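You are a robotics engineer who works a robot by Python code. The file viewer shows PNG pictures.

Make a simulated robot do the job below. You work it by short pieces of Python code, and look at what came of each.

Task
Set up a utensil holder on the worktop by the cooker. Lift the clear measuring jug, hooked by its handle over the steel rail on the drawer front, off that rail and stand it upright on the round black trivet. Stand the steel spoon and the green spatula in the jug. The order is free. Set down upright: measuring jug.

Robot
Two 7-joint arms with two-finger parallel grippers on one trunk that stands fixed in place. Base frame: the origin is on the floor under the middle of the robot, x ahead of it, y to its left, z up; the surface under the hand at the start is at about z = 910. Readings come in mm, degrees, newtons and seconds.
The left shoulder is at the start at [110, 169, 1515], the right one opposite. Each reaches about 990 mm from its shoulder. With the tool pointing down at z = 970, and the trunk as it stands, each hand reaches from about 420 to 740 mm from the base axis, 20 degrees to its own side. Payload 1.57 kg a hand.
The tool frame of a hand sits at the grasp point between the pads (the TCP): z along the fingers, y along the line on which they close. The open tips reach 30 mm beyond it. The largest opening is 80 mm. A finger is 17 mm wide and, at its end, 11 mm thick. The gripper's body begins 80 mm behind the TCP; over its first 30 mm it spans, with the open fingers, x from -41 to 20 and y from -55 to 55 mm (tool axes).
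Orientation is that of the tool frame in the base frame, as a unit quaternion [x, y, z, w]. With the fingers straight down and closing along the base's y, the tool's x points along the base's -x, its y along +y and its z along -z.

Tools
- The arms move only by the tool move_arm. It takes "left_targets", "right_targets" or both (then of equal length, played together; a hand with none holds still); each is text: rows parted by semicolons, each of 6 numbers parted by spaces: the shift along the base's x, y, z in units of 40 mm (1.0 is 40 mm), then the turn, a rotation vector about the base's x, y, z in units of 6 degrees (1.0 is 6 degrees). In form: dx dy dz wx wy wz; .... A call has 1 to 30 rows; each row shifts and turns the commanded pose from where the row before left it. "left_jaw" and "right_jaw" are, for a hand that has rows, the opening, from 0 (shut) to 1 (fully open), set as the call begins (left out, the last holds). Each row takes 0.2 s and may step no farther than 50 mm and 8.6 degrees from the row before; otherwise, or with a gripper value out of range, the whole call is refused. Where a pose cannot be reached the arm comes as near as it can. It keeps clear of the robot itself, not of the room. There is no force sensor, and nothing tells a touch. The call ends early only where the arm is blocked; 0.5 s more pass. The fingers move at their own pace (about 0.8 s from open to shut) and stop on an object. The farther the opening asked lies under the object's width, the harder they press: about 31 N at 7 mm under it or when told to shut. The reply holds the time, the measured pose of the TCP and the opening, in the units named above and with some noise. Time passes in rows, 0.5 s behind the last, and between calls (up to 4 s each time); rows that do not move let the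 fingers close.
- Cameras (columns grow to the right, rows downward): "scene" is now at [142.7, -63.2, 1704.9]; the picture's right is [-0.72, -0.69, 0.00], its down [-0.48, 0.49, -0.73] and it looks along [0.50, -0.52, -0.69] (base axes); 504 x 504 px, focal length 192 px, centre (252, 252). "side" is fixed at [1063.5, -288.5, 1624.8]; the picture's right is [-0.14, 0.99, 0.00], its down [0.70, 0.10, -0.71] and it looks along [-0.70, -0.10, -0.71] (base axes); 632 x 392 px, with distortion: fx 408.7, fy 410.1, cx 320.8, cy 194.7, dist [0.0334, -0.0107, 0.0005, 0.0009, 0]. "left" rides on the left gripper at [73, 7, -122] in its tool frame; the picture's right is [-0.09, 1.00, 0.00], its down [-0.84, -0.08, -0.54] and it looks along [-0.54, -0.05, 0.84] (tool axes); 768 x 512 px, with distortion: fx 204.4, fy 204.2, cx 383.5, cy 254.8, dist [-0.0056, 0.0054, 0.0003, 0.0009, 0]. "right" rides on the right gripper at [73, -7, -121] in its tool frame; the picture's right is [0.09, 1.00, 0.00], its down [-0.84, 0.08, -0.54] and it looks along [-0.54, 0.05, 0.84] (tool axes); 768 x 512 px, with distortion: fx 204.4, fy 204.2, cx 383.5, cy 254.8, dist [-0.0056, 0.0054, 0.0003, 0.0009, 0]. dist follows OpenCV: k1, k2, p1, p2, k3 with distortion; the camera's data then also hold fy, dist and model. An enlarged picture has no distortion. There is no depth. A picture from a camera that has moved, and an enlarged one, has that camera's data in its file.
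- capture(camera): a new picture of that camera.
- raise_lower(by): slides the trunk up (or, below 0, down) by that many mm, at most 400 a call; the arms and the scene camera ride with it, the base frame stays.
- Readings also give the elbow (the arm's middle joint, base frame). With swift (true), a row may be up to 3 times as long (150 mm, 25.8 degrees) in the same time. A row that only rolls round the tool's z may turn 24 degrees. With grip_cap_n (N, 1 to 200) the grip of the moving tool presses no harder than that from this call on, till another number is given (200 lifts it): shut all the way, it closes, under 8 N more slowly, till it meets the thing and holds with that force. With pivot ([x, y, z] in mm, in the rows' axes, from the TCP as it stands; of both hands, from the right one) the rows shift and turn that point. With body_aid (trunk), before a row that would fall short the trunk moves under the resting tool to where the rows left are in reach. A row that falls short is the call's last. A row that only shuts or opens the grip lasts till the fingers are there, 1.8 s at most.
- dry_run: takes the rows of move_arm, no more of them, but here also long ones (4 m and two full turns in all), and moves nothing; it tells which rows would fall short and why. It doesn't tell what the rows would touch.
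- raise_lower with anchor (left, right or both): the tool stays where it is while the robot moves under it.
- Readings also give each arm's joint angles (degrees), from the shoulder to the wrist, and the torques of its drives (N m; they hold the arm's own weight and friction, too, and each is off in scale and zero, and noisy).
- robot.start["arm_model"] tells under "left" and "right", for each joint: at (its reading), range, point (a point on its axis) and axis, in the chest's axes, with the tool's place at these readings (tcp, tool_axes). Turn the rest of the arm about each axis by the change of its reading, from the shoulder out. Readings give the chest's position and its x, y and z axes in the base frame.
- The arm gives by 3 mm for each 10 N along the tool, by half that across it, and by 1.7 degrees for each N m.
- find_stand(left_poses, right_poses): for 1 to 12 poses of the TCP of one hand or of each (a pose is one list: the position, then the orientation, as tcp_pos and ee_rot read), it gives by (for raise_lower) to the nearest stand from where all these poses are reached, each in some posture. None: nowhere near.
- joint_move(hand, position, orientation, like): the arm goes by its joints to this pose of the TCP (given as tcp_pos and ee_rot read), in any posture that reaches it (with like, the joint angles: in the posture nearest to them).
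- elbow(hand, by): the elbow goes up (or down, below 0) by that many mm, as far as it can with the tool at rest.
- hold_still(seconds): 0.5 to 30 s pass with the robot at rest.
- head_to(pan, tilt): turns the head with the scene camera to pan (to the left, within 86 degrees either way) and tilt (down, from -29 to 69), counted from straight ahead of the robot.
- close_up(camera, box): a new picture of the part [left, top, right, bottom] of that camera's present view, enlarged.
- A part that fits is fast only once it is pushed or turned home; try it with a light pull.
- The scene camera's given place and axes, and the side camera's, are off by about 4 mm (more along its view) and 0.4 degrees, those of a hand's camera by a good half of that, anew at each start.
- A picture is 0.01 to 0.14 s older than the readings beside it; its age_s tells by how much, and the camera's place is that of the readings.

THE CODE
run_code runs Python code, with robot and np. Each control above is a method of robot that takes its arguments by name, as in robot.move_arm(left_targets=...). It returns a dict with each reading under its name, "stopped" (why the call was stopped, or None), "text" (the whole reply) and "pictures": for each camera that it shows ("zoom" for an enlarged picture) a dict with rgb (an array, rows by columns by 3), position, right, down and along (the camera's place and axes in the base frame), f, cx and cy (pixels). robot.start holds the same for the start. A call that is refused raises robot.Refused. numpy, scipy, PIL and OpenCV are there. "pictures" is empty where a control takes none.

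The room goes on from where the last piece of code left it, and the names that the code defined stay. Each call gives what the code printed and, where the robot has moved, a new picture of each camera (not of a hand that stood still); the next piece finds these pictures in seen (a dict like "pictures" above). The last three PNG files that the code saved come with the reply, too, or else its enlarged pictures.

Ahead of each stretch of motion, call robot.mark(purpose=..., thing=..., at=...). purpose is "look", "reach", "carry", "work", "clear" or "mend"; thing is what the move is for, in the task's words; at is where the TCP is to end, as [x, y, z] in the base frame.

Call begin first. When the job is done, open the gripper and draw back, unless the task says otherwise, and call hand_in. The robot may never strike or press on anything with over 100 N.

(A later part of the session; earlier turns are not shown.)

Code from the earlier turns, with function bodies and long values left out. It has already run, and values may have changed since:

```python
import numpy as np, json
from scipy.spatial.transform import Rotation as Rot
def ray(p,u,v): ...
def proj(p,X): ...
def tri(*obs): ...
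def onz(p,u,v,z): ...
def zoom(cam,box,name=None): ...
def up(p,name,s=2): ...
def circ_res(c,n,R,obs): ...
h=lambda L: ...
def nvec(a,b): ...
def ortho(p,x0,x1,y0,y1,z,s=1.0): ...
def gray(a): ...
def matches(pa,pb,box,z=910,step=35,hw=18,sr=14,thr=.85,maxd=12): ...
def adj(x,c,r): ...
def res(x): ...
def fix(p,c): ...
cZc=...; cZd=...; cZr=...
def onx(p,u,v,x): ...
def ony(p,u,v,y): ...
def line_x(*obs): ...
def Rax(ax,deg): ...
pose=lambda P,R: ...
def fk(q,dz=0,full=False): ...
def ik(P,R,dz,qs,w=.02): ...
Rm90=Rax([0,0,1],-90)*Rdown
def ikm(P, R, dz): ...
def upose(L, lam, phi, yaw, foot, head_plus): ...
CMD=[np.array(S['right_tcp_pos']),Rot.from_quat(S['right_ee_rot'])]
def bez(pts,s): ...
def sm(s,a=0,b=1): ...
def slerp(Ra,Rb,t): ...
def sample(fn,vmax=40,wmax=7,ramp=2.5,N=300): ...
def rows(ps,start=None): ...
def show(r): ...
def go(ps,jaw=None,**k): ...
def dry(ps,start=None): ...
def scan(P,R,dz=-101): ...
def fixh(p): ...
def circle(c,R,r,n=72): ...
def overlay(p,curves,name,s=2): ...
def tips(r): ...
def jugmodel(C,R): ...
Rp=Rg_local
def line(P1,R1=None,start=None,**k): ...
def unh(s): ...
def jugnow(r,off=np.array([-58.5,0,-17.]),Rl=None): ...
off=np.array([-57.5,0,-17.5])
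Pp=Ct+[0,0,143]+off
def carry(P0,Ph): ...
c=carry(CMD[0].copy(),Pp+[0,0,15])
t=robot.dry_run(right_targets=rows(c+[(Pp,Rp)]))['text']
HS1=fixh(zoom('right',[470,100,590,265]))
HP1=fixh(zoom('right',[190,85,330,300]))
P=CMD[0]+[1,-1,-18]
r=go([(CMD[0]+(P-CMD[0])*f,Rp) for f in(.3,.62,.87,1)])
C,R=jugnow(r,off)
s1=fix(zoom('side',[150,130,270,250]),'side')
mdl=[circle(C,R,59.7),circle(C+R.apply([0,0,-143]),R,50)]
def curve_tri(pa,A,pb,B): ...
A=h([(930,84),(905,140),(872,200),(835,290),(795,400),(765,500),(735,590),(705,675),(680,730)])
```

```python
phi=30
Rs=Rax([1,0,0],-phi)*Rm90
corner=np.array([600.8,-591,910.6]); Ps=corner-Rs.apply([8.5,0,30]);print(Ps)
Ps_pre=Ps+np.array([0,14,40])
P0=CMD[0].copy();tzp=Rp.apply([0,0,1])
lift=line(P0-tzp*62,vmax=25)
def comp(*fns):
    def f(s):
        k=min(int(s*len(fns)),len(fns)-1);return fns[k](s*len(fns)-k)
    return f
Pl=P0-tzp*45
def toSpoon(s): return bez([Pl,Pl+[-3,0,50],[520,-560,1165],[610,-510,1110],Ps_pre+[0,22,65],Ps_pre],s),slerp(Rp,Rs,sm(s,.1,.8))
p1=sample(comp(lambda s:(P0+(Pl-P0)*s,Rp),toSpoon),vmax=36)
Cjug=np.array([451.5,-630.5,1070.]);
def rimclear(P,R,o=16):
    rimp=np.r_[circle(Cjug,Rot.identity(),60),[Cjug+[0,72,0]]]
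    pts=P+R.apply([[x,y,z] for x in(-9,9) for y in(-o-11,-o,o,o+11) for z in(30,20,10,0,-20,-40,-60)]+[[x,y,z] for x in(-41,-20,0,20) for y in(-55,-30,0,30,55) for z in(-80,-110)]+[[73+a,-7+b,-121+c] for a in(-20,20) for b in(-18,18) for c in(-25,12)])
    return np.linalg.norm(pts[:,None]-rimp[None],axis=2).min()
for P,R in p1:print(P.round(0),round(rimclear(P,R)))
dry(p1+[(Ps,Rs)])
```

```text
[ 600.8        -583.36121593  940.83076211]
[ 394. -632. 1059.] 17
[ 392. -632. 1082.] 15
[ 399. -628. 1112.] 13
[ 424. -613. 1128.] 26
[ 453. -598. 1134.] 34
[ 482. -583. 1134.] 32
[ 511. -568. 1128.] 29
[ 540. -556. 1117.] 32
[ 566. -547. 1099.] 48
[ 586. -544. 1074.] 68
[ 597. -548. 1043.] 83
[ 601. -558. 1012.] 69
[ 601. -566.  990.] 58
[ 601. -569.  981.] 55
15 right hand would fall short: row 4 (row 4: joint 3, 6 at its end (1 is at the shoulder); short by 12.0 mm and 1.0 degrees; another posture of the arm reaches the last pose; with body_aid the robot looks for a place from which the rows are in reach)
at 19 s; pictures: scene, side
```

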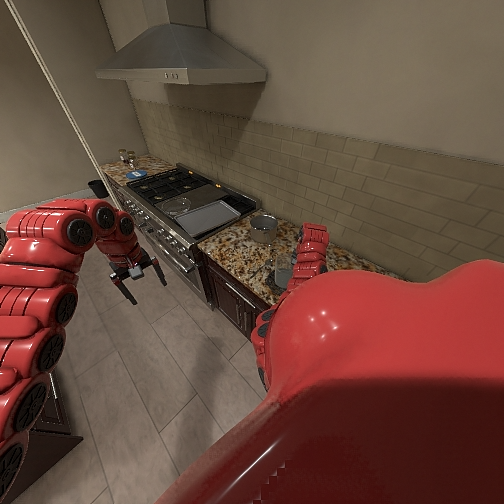

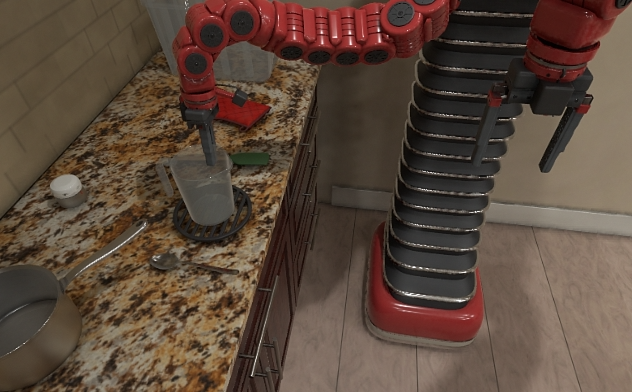

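```python
def toSpoon(s): return bez([Pl,Pl+[-3,0,45],[500,-625,1150],[615,-520,1125],Ps_pre+[0,25,65],Ps_pre],s),slerp(Rp,Rs,sm(s,.05,.8))
p1=sample(comp(lambda s:(P0+(Pl-P0)*s,Rp),toSpoon),vmax=36)
for P,R in p1:print(P.round(0),round(rimclear(P,R)))
dry(p1+[(Ps,Rs)])
spoonW=np.array([[602,-719,919],[602,-690,910.5],[581,-685,920],[623,-685,920],[601,-654,924],[601,-603,918],[600.6,-584,914.5],[600.6,-573,912],[600.6,-560,911.5],[600.6,-528,911.5]])
spoonT=Rs.inv().apply(spoonW-Ps)
foot=np.array([454.5,-622.5,932.]);yawS=-65;thS=76
def spoonpose(tip,th,yaw,ST=None):
    ST=spoonT if ST is None else ST
    R=Rax([0,0,1],yaw)*Rax([1,0,0],th)*Rs;return np.array(tip)-R.apply(ST[0]),R
Pf,Rf=spoonpose(foot,thS,yawS);print(Pf)
w=Pf+Rf.apply(spoonT)-Cjug;print(np.c_[np.hypot(w[:,0],w[:,1]),w[:,2]].round(0))
w=Pf+Rf.apply([[x,y,30] for x in(-8.5,8.5) for y in(-23,23)])-Cjug;print(np.c_[np.hypot(w[:,0],w[:,1]),w[:,2]].round(0),rimclear(Pf,Rf,12))
tip0=spoonW[0]
def sp1(s): return spoonpose(bez([tip0,tip0+[0,20,35],[600,-590,975],[570,-590,1150],[458,-622,1135],[456,-622,1075]],s),86*sm(s,.03,.75),yawS*sm(s,.25,.95))
def sp2(s): return spoonpose(np.array([456,-622,1075])*(1-s)+foot*s,86+(thS-86)*sm(s,.2,1),yawS)
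ps=[sp1(s) for s in np.linspace(.1,1,10)]+[sp2(s) for s in(.33,.66,1)]
for P,R in ps:print(P.round(0),(P+R.apply(spoonT[0])).round(0))
dry(p1+[(Ps,Rs)]+ps)
```

```text
[ 394. -632. 1059.] 17
[ 392. -632. 1084.] 15
[ 403. -630. 1115.] 14
[ 435. -621. 1127.] 29
[ 468. -609. 1130.] 31
[ 500. -596. 1127.] 27
[ 531. -581. 1118.] 20
[ 559. -567. 1104.] 33
[ 583. -556. 1080.] 58
[ 597. -552. 1048.] 79
[ 601. -558. 1014.] 71
[ 601. -566.  991.] 58
[ 601. -569.  981.] 55
14 every row is in reach
[ 464.53475527 -616.49666327 1068.89107185]
[[   9. -138.]
 [  22. -112.]
 [  30. -105.]
 [  20. -105.]
 [  18.  -74.]
 [  36.  -26.]
 [  44.   -8.]
 [  49.    2.]
 [  52.   14.]
 [  60.   46.]]
[[ 45. -28.]
 [ 37. -28.]
 [ 54. -16.]
 [ 48. -16.]] 14.235516046649055
[ 600. -567.  964.] [ 602. -702.  937.]
[ 598. -549. 1008.] [ 599. -677.  958.]
[ 593. -541. 1067.] [ 593. -652.  986.]
[ 591. -551. 1130.] [ 581. -631. 1019.]
[ 578. -575. 1183.] [ 564. -617. 1053.]
[ 547. -601. 1220.] [ 542. -610. 1083.]
[ 508. -616. 1240.] [ 515. -610. 1103.]
[ 478. -620. 1246.] [ 489. -614. 1109.]
[ 455. -624. 1236.] [ 466. -619. 1099.]
[ 444. -626. 1212.] [ 456. -622. 1075.]
[ 445. -626. 1165.] [ 456. -622. 1028.]
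[ 457. -620. 1118.] [ 455. -622.  981.]
[ 465. -616. 1069.] [ 454. -622.  932.]
27 right hand would fall short: row 18, 19, 20, 21, 22 (row 18: the arm can't take that pose from this posture; short by 40.0 mm and 11.0 degrees; another posture of the arm reaches the last pose; with body_aid the robot looks for a place from which the rows are in reach)
at 19 s; pictures: scene, side
```

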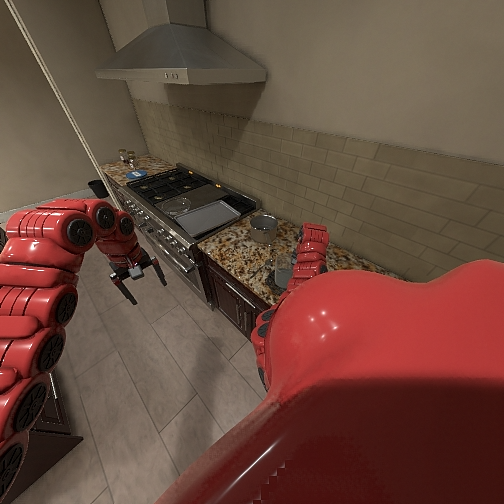

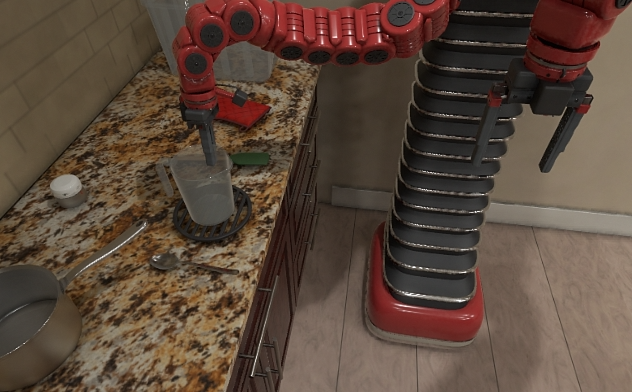

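```python
robot.mark(purpose='clear',thing='measuring jug',at=[float(x) for x in p1[2][0].round()])
r=go([tuple(CMD)],jaw=0.38)
robot.mark(purpose='reach',thing='steel spoon',at=[float(x) for x in Ps.round()])
r=go(p1)
h1=fixh(zoom('right',[300,110,470,330]));s1=fix(zoom('side',[140,130,290,290]),'side')
overlay(h1,[spoonW,tips(r)],'a.png',2);overlay(s1,[circle(Cjug,Rot.identity(),59.7),circle(Cjug-[0,0,143],Rot.identity(),50),spoonW,tips(r)],'b.png')
```

```text
stopped None t 20.2 tcp [394.0, -630.2, 1051.1] open 30.6 q [19.2, 17.5, 32.0, 11.9, 40.7, -37.3, 30.9] elbow [275.6, -460.5, 1280.4] tq [-0.36, 11.88, 8.48, 4.96, 0.09, -0.05, -0.1]
 err [-0.8  1.8  2.3] [ 0.   0.1 -0.1] chest [4.2, -1.6, 1447.6]
stopped None t 24.2 tcp [600.7, -567.2, 983.6] open 30.6 q [-0.6, 22.0, 18.4, 3.1, -12.1, -22.3, 61.5] elbow [450.7, -321.8, 1250.7] tq [-1.0, 14.79, 5.77, 5.44, -0.42, 0.11, -0.16]
 err [-0.1  2.2  2.8] [-0.2  0.   0.2] chest [3.8, -1.4, 1448.4]
at 24 s; pictures: scene, right, side, a.png, b.png
```

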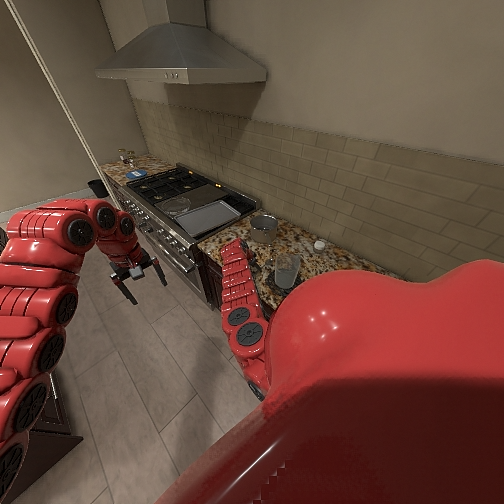

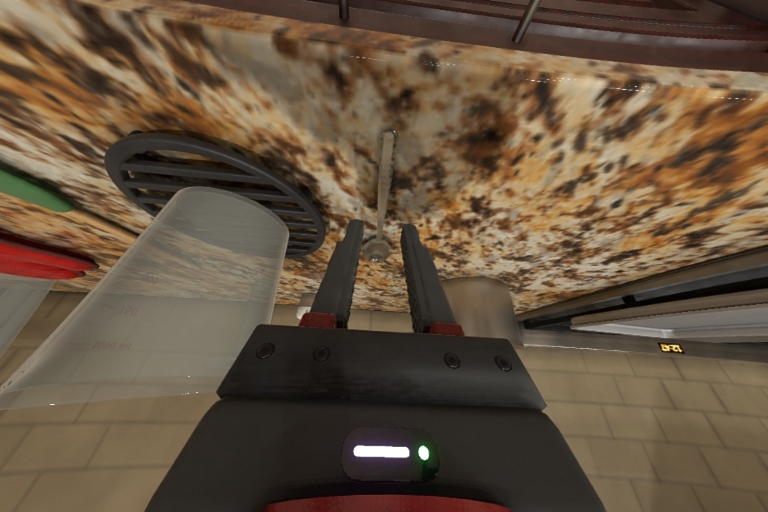

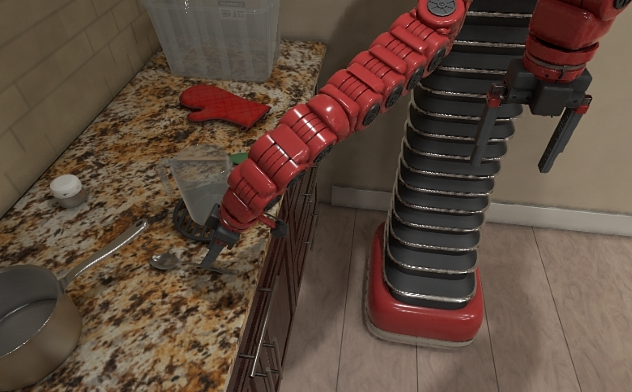

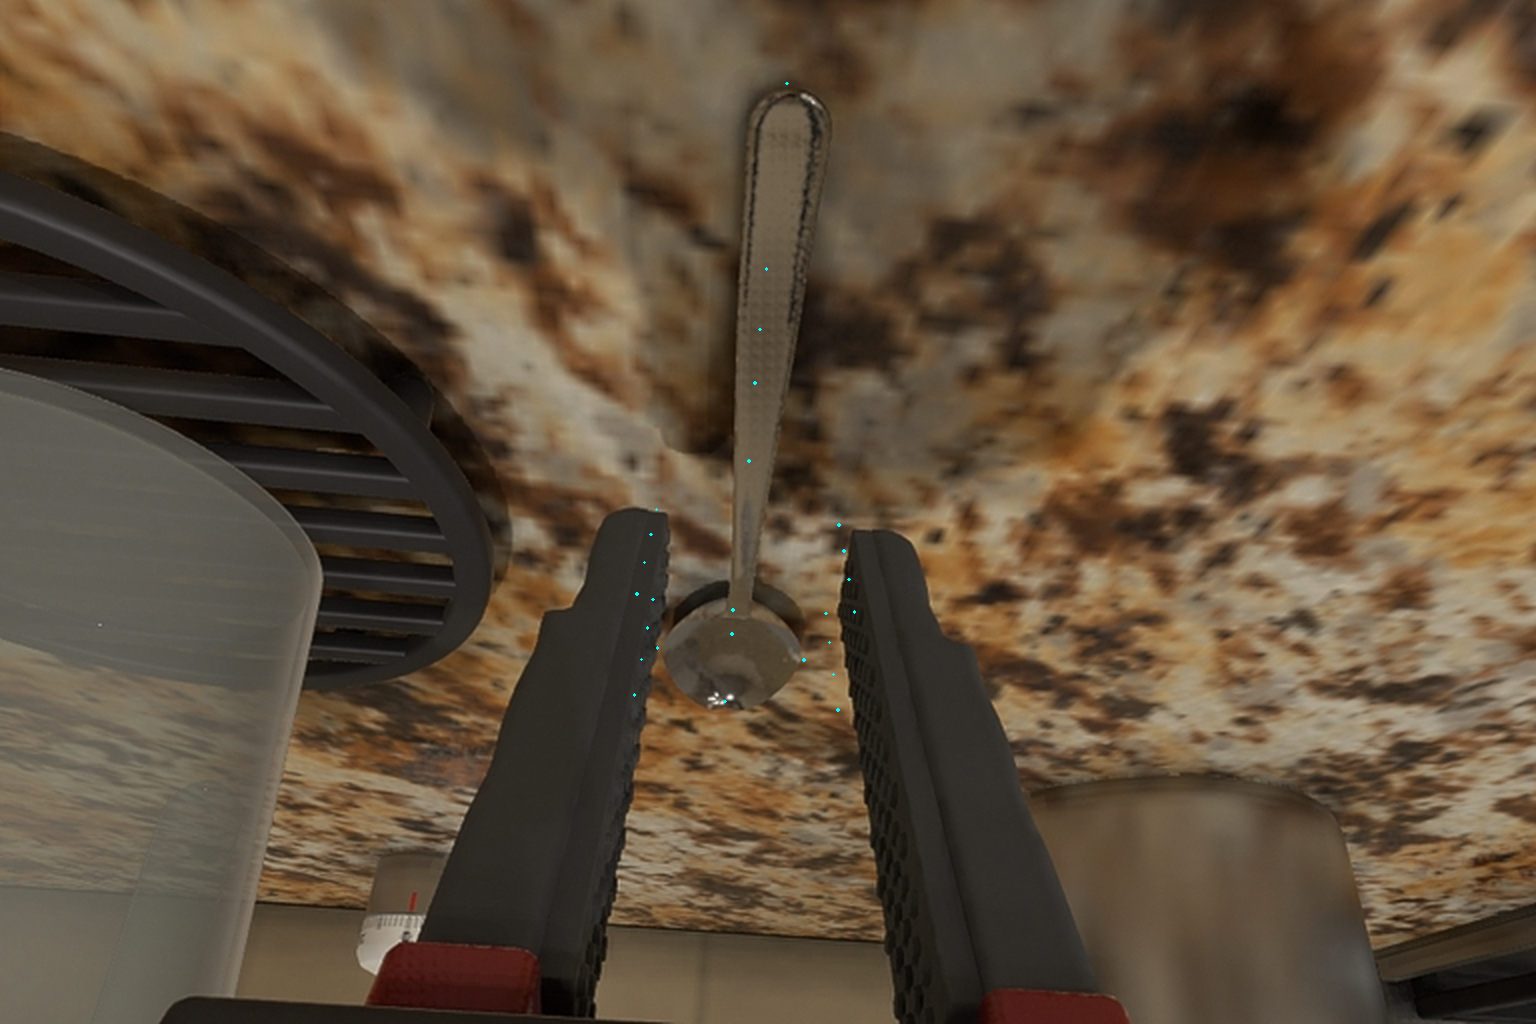

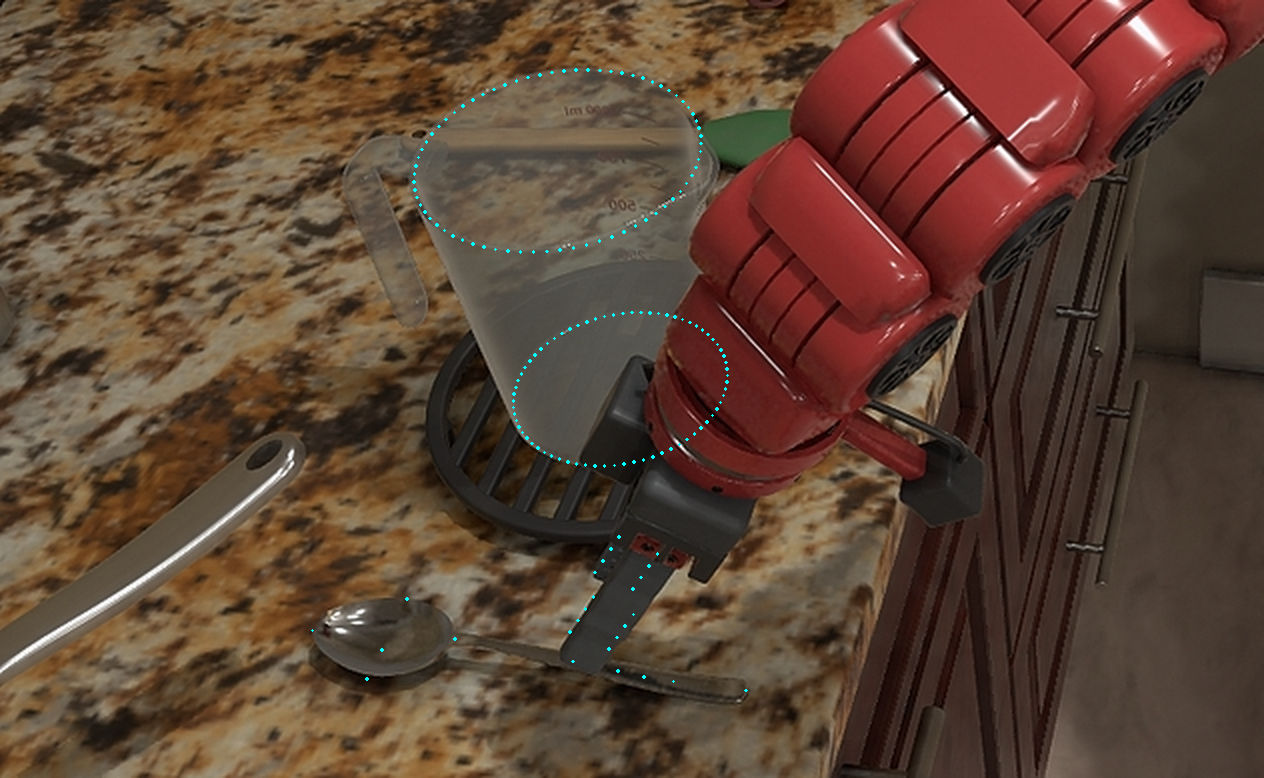

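```python
CMD[0]=CMD[0]+[0,2,2.6]
r=go(line(Ps+[0.3,0,0.2],Rs,vmax=16))
h1=fixh(zoom('right',[330,150,440,290]));s1=fix(zoom('side',[140,225,260,295]),'side')
overlay(h1,[tips(r)],'a.png',2);overlay(s1,[tips(r)],'b.png')
```

```text
stopped None t 25.7 tcp [601.5, -581.8, 939.8] open 30.7 q [29.2, 24.7, 0.0, -1.8, -31.8, -18.6, 76.8] elbow [454.4, -362.6, 1255.6] tq [-0.09, 6.18, 3.99, 3.79, -0.36, -1.03, -0.1]
 err [ 0.4  1.6 -1.2] [ 0.2 -0.1 -0.2] chest [4.6, -1.2, 1448.8]
at 26 s; pictures: scene, right, side, a.png, b.png
```

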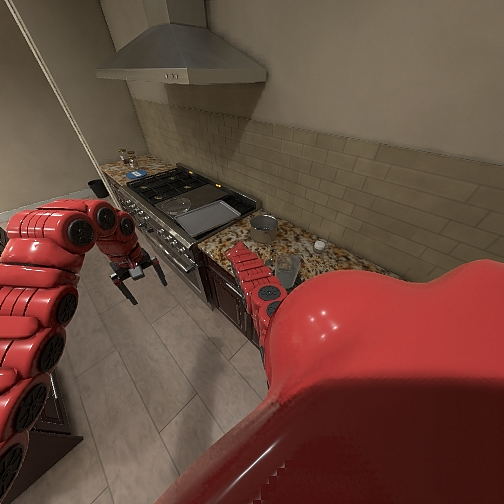

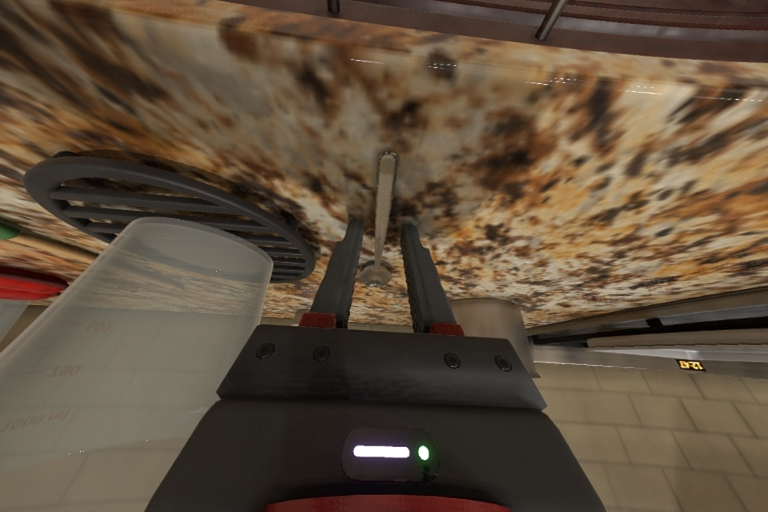

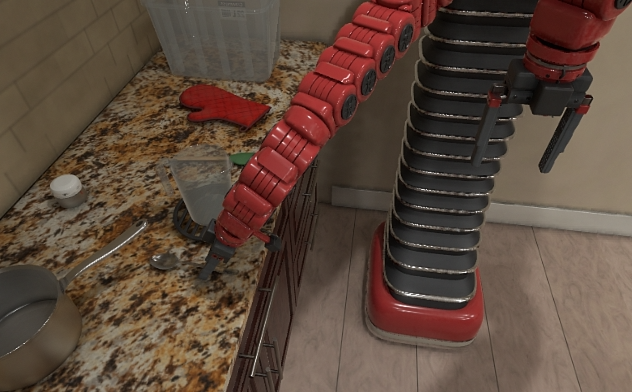

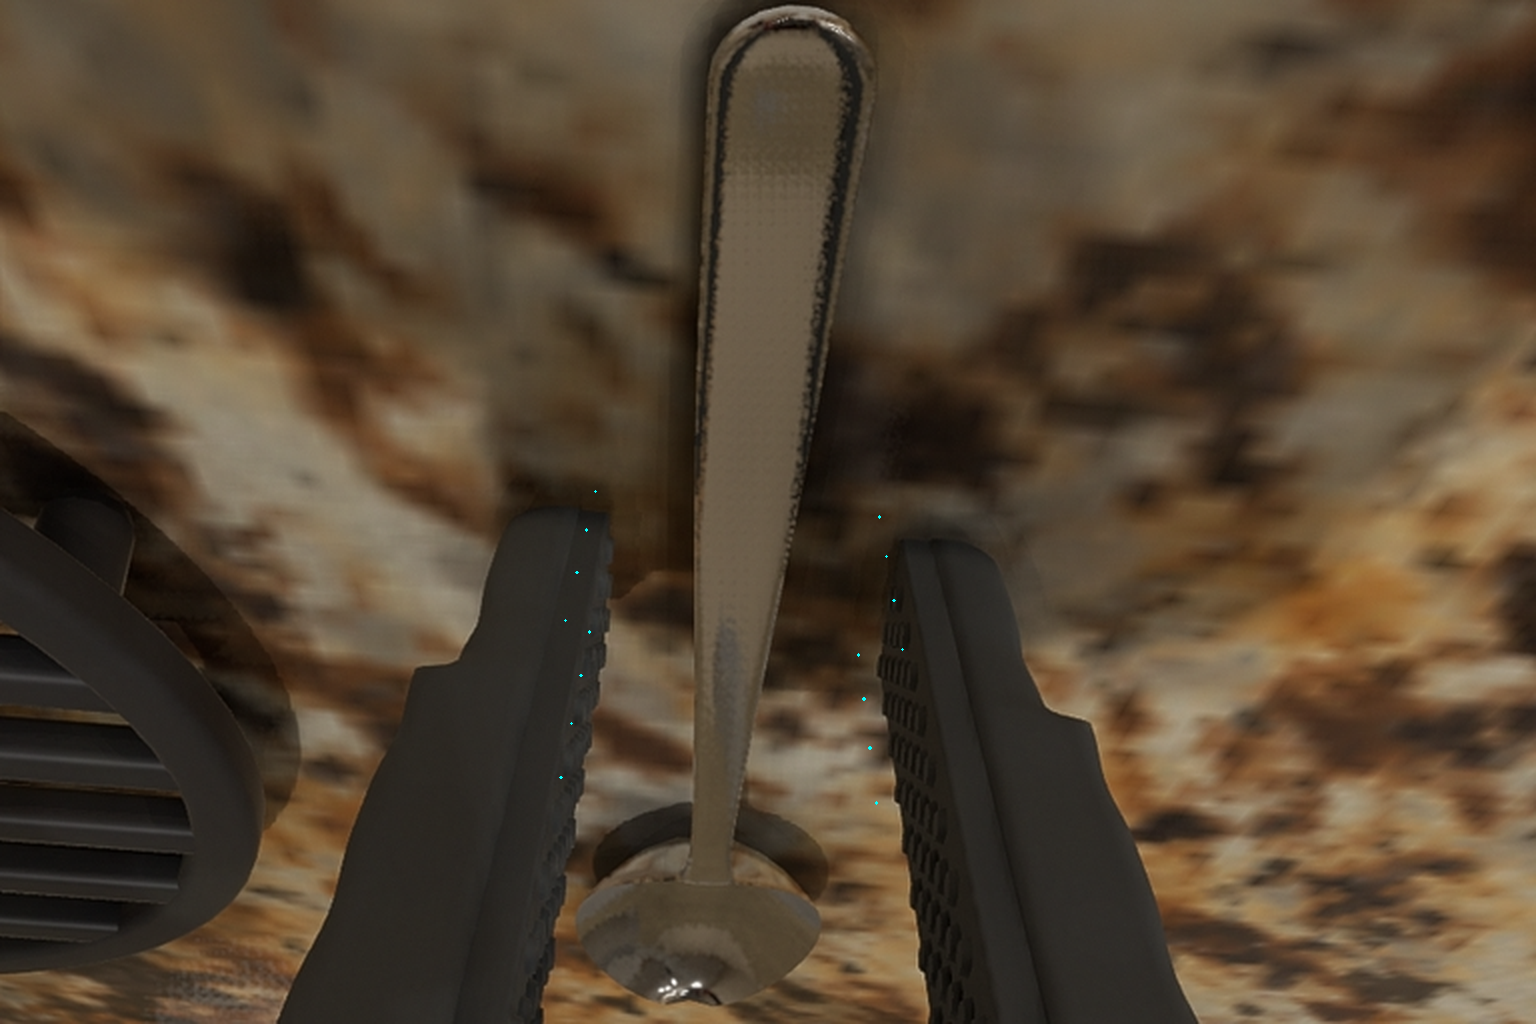

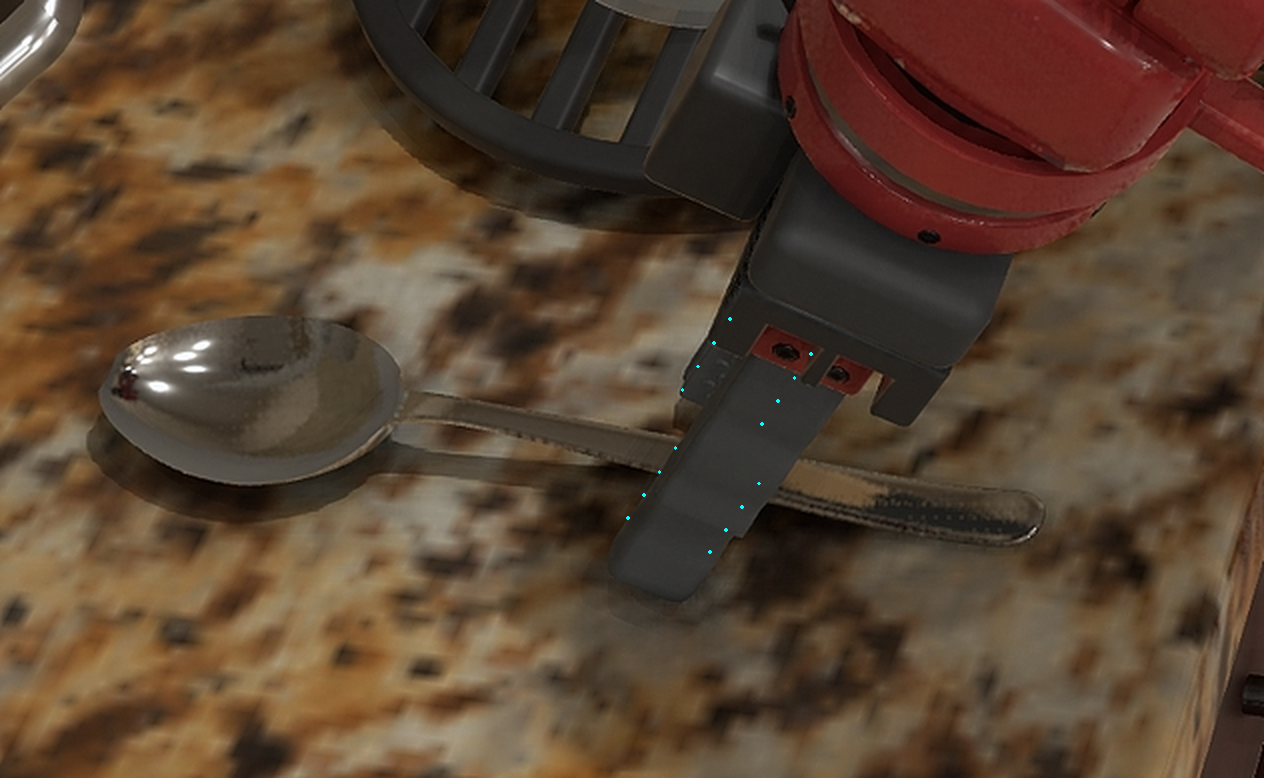

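```python
r=go([(CMD[0]+[0,0,.3],Rs)],jaw=0.0)
Pm=np.array(r['right_tcp_pos']);Rm=Rot.from_quat(r['right_ee_rot'])
spoonT=Rm.inv().apply(spoonW-Pm);print(spoonT.round(1))
HG=fixh(zoom('right',[330,150,440,290]));overlay(HG,[spoonW],'a.png',1)
tip0=CMD[0]+Rs.apply(spoonT[0])
panH=np.array([[603,-688,1045]])+np.linspace(0,1,15)[:,None]*np.array([105,-70,-40])
def mk(a,b,c,d,thmax=84):
    def sp1(s): return spoonpose(bez([tip0,tip0+[0,25,45],[600,-590,990],[560,-585,1165],[458,-622,1135],[455,-622,1080]],s),thmax*sm(s,a,b),yawS*sm(s,c,d))
    return sp1
for prm in[(.15,.95,.12,.7),(.25,1,.15,.7),(.1,.9,.1,.6)]:
    f=mk(*prm);ps=sample(f,vmax=40,wmax=7.5)
    cl=[];cj=[]
    for P,R in ps:
        w=P+R.apply(spoonT);cl.append(np.linalg.norm(w[:,None]-panH[None],axis=2).min());cj.append(np.linalg.norm(w[:,None]-circle(Cjug,Rot.identity(),60)[None],axis=2).min())
    print(prm,'pan',round(min(cl)),'rim',round(min(cj)),'hand-rim',round(min(rimclear(P,R,6) for P,R in ps)));dry(ps)
```

```text
stopped None t 26.7 tcp [602.2, -582.4, 940.5] open 8.6 q [29.9, 24.2, -0.4, -1.0, -31.3, -19.1, 75.7] elbow [455.4, -363.8, 1248.8] tq [-0.08, 13.31, 2.13, 2.39, -0.35, 0.25, -0.18]
 err [ 1.1  1.  -0.8] [ 0.3  0.  -0.3] chest [4.3, -1.5, 1448.7]
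[[-107.9    0.4   86.4]
 [ -78.5    0.3   79.4]
 [ -79.   -20.7   68.8]
 [ -78.8   21.3   68.6]
 [ -54.    -0.9   49.9]
 [  -6.7   -1.1   29.8]
 [  11.5   -1.6   23.4]
 [  22.3   -1.6   20.1]
 [  33.8   -1.7   14.1]
 [  61.6   -1.8   -1.8]]
(0.15, 0.95, 0.12, 0.7) pan 61 rim 37 hand-rim 59
20 right hand would fall short: row 6, 7, 8 (row 6: the arm can't take that pose from this posture; short by 14.0 mm and 5.0 degrees; another posture of the arm reaches the last pose; with body_aid the robot looks for a place from which the rows are in reach)
(0.25, 1, 0.15, 0.7) pan 61 rim 37 hand-rim 59
20 right hand would fall short: row 6, 7, 8 (row 6: the arm can't take that pose from this posture; short by 19.0 mm and 6.0 degrees; another posture of the arm reaches the last pose; with body_aid the robot looks for a place from which the rows are in reach)
(0.1, 0.9, 0.1, 0.6) pan 61 rim 37 hand-rim 59
20 right hand would fall short: row 5, 6, 7, 8 (row 5: the arm can't take that pose from this posture; short by 22.0 mm and 7.0 degrees; another posture of the arm reaches the last pose; with body_aid the robot looks for a place from which the rows are in reach)
at 27 s; pictures: scene, right, side, a.png
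```

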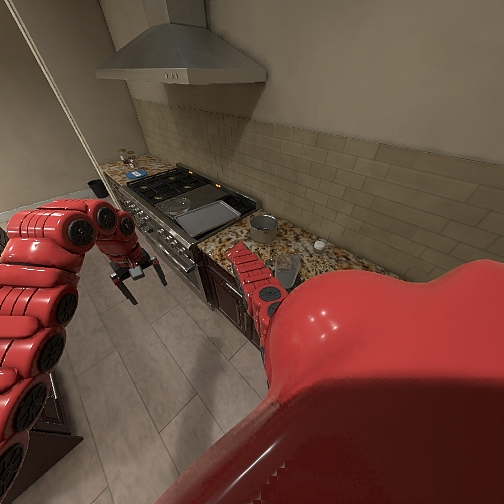

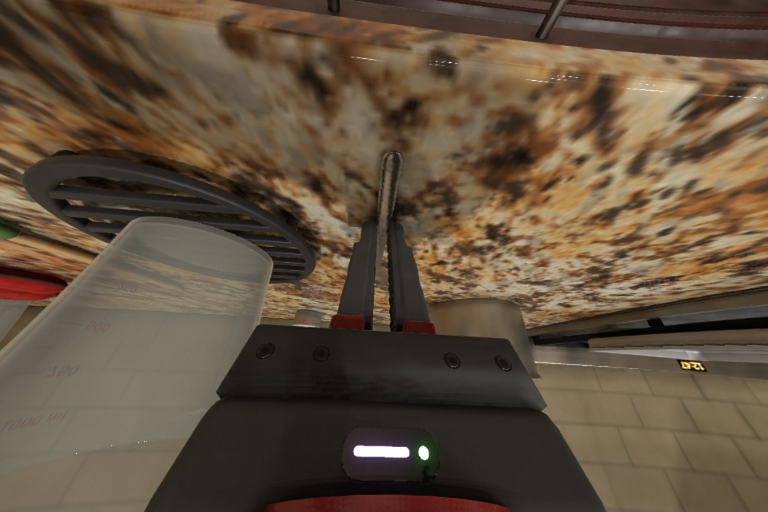

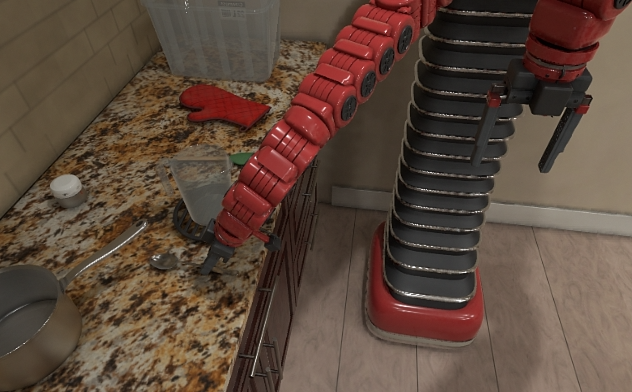

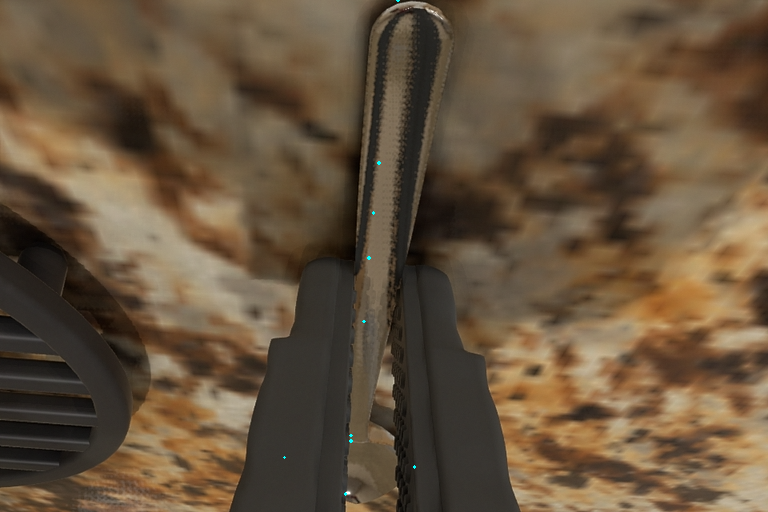

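```python
Pg_s=CMD[0].copy();thmax=82
tipTop=np.array([455,-622,1082.]);Ptop,Rtop=spoonpose(tipTop,thmax,yawS)
def mk(c1,c2,a,b,c,d):
    def f(s):
        return bez([Pg_s,Pg_s+[0,20,50],c1,c2,Ptop+[8,5,35],Ptop],s),Rax([0,0,1],yawS*sm(s,c,d))*Rax([1,0,0],thmax*sm(s,a,b))*Rs
    return f
def check(ps,T,o=6):
    cl=[];cj=[];zz=[]
    rimp=np.r_[circle(Cjug,Rot.identity(),60),circle(Cjug-[0,0,30],Rot.identity(),58),circle(Cjug-[0,0,60],Rot.identity(),56),[Cjug+[0,72,0]]]
    for P,R in ps:
        w=P+R.apply(T);cl.append(np.linalg.norm(w[:,None]-panH[None],axis=2).min());cj.append(np.linalg.norm(w[:,None]-rimp[None],axis=2).min());zz.append(w[:,2].min())
    print('pan',round(min(cl)),'rim',round(min(cj)),'hand-rim',round(min(rimclear(P,R,o) for P,R in ps)),'zmin',np.round(zz[:5]))
cands=[([570,-490,1100],[540,-560,1260],.15,.9,.2,.85),([580,-500,1120],[540,-560,1260],.25,.95,.25,.85),([560,-470,1080],[540,-560,1260],.1,.85,.2,.85),([590,-510,1150],[540,-570,1250],.3,1,.3,.9)]
for prm in cands:
    f=mk(*prm);ps=sample(f,vmax=40,wmax=7.5);check([f(s) for s in np.linspace(0,1,60)],spoonT);dry(ps)
```

```text
pan 42 rim 4 hand-rim 53 zmin [912. 916. 921. 926. 931.]
19 every row is in reach
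pan 22 rim 17 hand-rim 53 zmin [912. 916. 921. 926. 932.]
20 every row is in reach
pan 60 rim 5 hand-rim 54 zmin [912. 916. 921. 926. 931.]
19 every row is in reach
pan 16 rim 42 hand-rim 53 zmin [912. 916. 921. 927. 933.]
21 every row is in reach
at 27 s; pictures: scene, side
```

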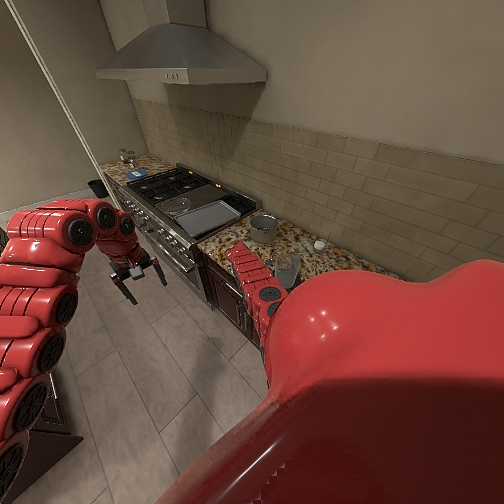

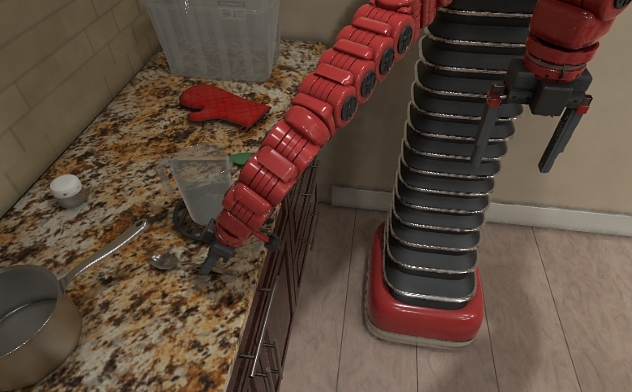

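```python
rimp=np.r_[circle(Cjug,Rot.identity(),60),circle(Cjug-[0,0,30],Rot.identity(),58),circle(Cjug-[0,0,60],Rot.identity(),56),[Cjug+[0,72,0]]]
def mk(c0,c1,c2,a,b,c,d):
    def f(s):
        return bez([Pg_s,Pg_s+c0,c1,c2,Ptop+[15,5,40],Ptop],s),Rax([0,0,1],yawS*sm(s,c,d))*Rax([1,0,0],thmax*sm(s,a,b))*Rs
    return f
for prm in [([0,45,50],[600,-470,1130],[560,-550,1270],.2,.95,.25,.9),([0,45,55],[605,-470,1140],[560,-540,1270],.25,1,.3,.9),([0,40,50],[610,-480,1130],[570,-560,1280],.2,.95,.25,.85)]:
    f=mk(*prm);ps=sample(f,vmax=40,wmax=7.5);check([f(s) for s in np.linspace(0,1,60)],spoonT);dry(ps+[spoonpose(foot,thS,yawS)])
```

```text
pan 27 rim 18 hand-rim 57 zmin [912. 916. 921. 927. 933.]
21 every row is in reach
pan 23 rim 38 hand-rim 57 zmin [912. 917. 922. 928. 934.]
22 every row is in reach
pan 20 rim 22 hand-rim 57 zmin [912. 916. 921. 927. 933.]
21 every row is in reach
at 27 s; pictures: scene, side
```

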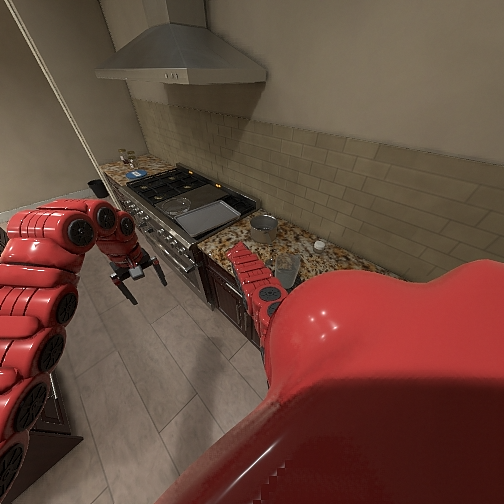

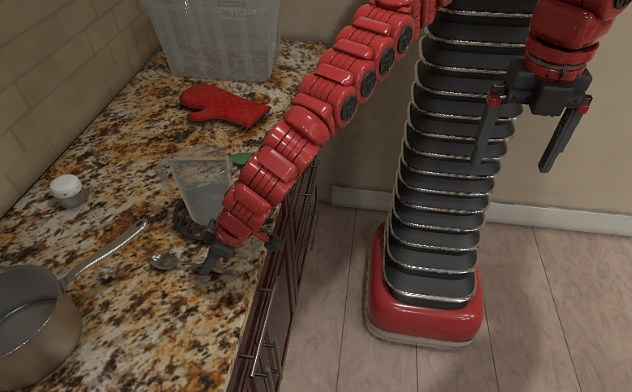

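```python
for prm in [([0,70,50],[600,-410,1120],[565,-530,1285],.2,.95,.3,.9),([0,80,50],[600,-400,1110],[570,-520,1290],.2,.95,.32,.92),([0,70,45],[600,-420,1100],[575,-520,1290],.15,.9,.32,.9)]:
    f=mk(*prm);ps=sample(f,vmax=40,wmax=7.5);check([f(s) for s in np.linspace(0,1,60)],spoonT);dry(ps+[spoonpose(foot,thS,yawS)])
print(np.array([np.r_[P,P+R.apply(spoonT[0])] for P,R in ps]).round(0))
```

```text
pan 53 rim 24 hand-rim 57 zmin [912. 916. 921. 926. 932.]
22 right hand would fall short: row 5 (row 5: joint 2, 4 at its end (1 is at the shoulder); short by 20.0 mm and 2.0 degrees; another posture of the arm reaches the last pose; with body_aid the robot looks for a place from which the rows are in reach)
pan 60 rim 26 hand-rim 57 zmin [912. 916. 921. 926. 932.]
22 right hand would fall short: row 5 (row 5: joint 2, 4 at its end (1 is at the shoulder); short by 19.0 mm and 1.0 degrees; another posture of the arm reaches the last pose; with body_aid the robot looks for a place from which the rows are in reach)
pan 60 rim 21 hand-rim 57 zmin [912. 916. 920. 925. 930.]
21 every row is in reach
[[ 601. -573.  948.  602. -710.  927.]
 [ 601. -552.  966.  601. -689.  945.]
 [ 600. -527.  997.  600. -664.  976.]
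 [ 597. -509. 1033.  597. -644. 1004.]
 [ 592. -499. 1070.  592. -630. 1026.]
 [ 586. -497. 1101.  583. -621. 1040.]
 [ 580. -498. 1125.  571. -614. 1051.]
 [ 574. -502. 1145.  557. -608. 1059.]
 [ 568. -507. 1163.  545. -603. 1066.]
 [ 562. -513. 1178.  533. -597. 1072.]
 [ 555. -521. 1192.  523. -592. 1078.]
 [ 547. -529. 1204.  514. -587. 1083.]
 [ 540. -537. 1215.  507. -584. 1089.]
 [ 531. -547. 1224.  502. -582. 1094.]
 [ 521. -558. 1232.  497. -581. 1098.]
 [ 511. -570. 1239.  493. -584. 1102.]
 [ 498. -583. 1243.  488. -590. 1105.]
 [ 478. -603. 1242.  478. -603. 1103.]
 [ 459. -619. 1230.  461. -618. 1092.]
 [ 453. -622. 1220.  455. -622. 1082.]]
at 27 s; pictures: scene, side
```

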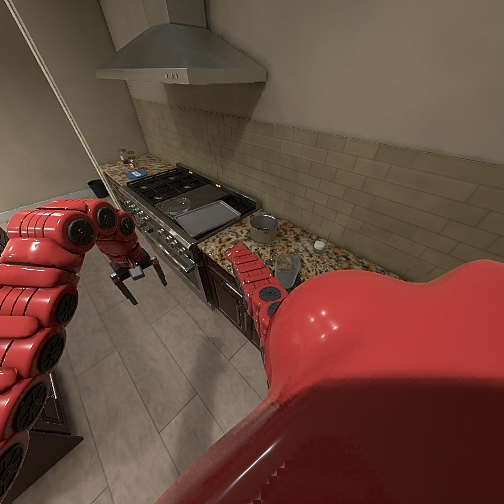

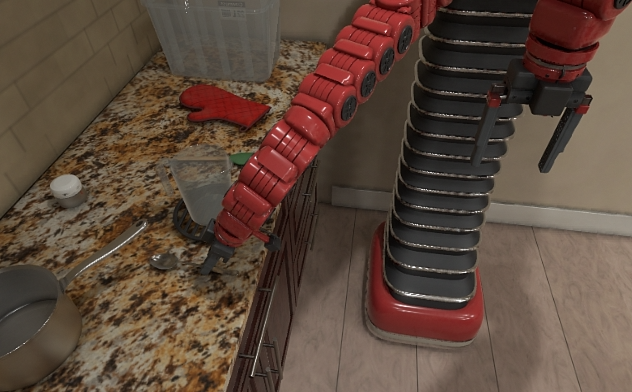

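```python
f=mk([0,65,48],[600,-420,1105],[578,-525,1315],.15,.9,.3,.9);ps=sample(f,vmax=38,wmax=7.5);check([f(s) for s in np.linspace(0,1,60)],spoonT)
t=robot.dry_run(right_targets=rows(ps+[spoonpose(foot,thS,yawS)]))['text'];print(t)
if 'every row' in t:
    robot.mark(purpose='carry',thing='steel spoon',at=[float(x) for x in spoonpose(foot,thS,yawS)[0].round()])
    r=go(ps)
    Pm=np.array(r['right_tcp_pos']);Rm=Rot.from_quat(r['right_ee_rot']);w=Pm+Rm.apply(spoonT)
    s1=fix(zoom('side',[130,60,290,250]),'side');s2=fix(zoom('scene',[245,200,335,295]),'scene');h1=fixh(zoom('right',[330,150,440,290]))
    overlay(s1,[w,circle(Cjug,Rot.identity(),59.7)],'a.png',3);overlay(s2,[w,circle(Cjug,Rot.identity(),59.7)],'b.png',2);overlay(h1,[w],'c.png',1)
```

```text
pan 55 rim 27 hand-rim 57 zmin [912. 916. 921. 926. 931.]
every row is in reach
stopped None t 32.6 tcp [452.0, -622.2, 1218.9] open 8.6 q [115.6, 26.3, -26.3, 5.5, 44.0, -33.3, 101.1] elbow [158.8, -548.1, 1357.7] tq [-0.85, 12.24, -1.36, 6.42, 1.05, 0.21, -0.1]
 err [-1.3  0.1 -1.4] [-0.1  0.1  0.2] chest [3.1, -2.7, 1457.3]
at 33 s; pictures: scene, right, side, a.png, b.png, c.png
```

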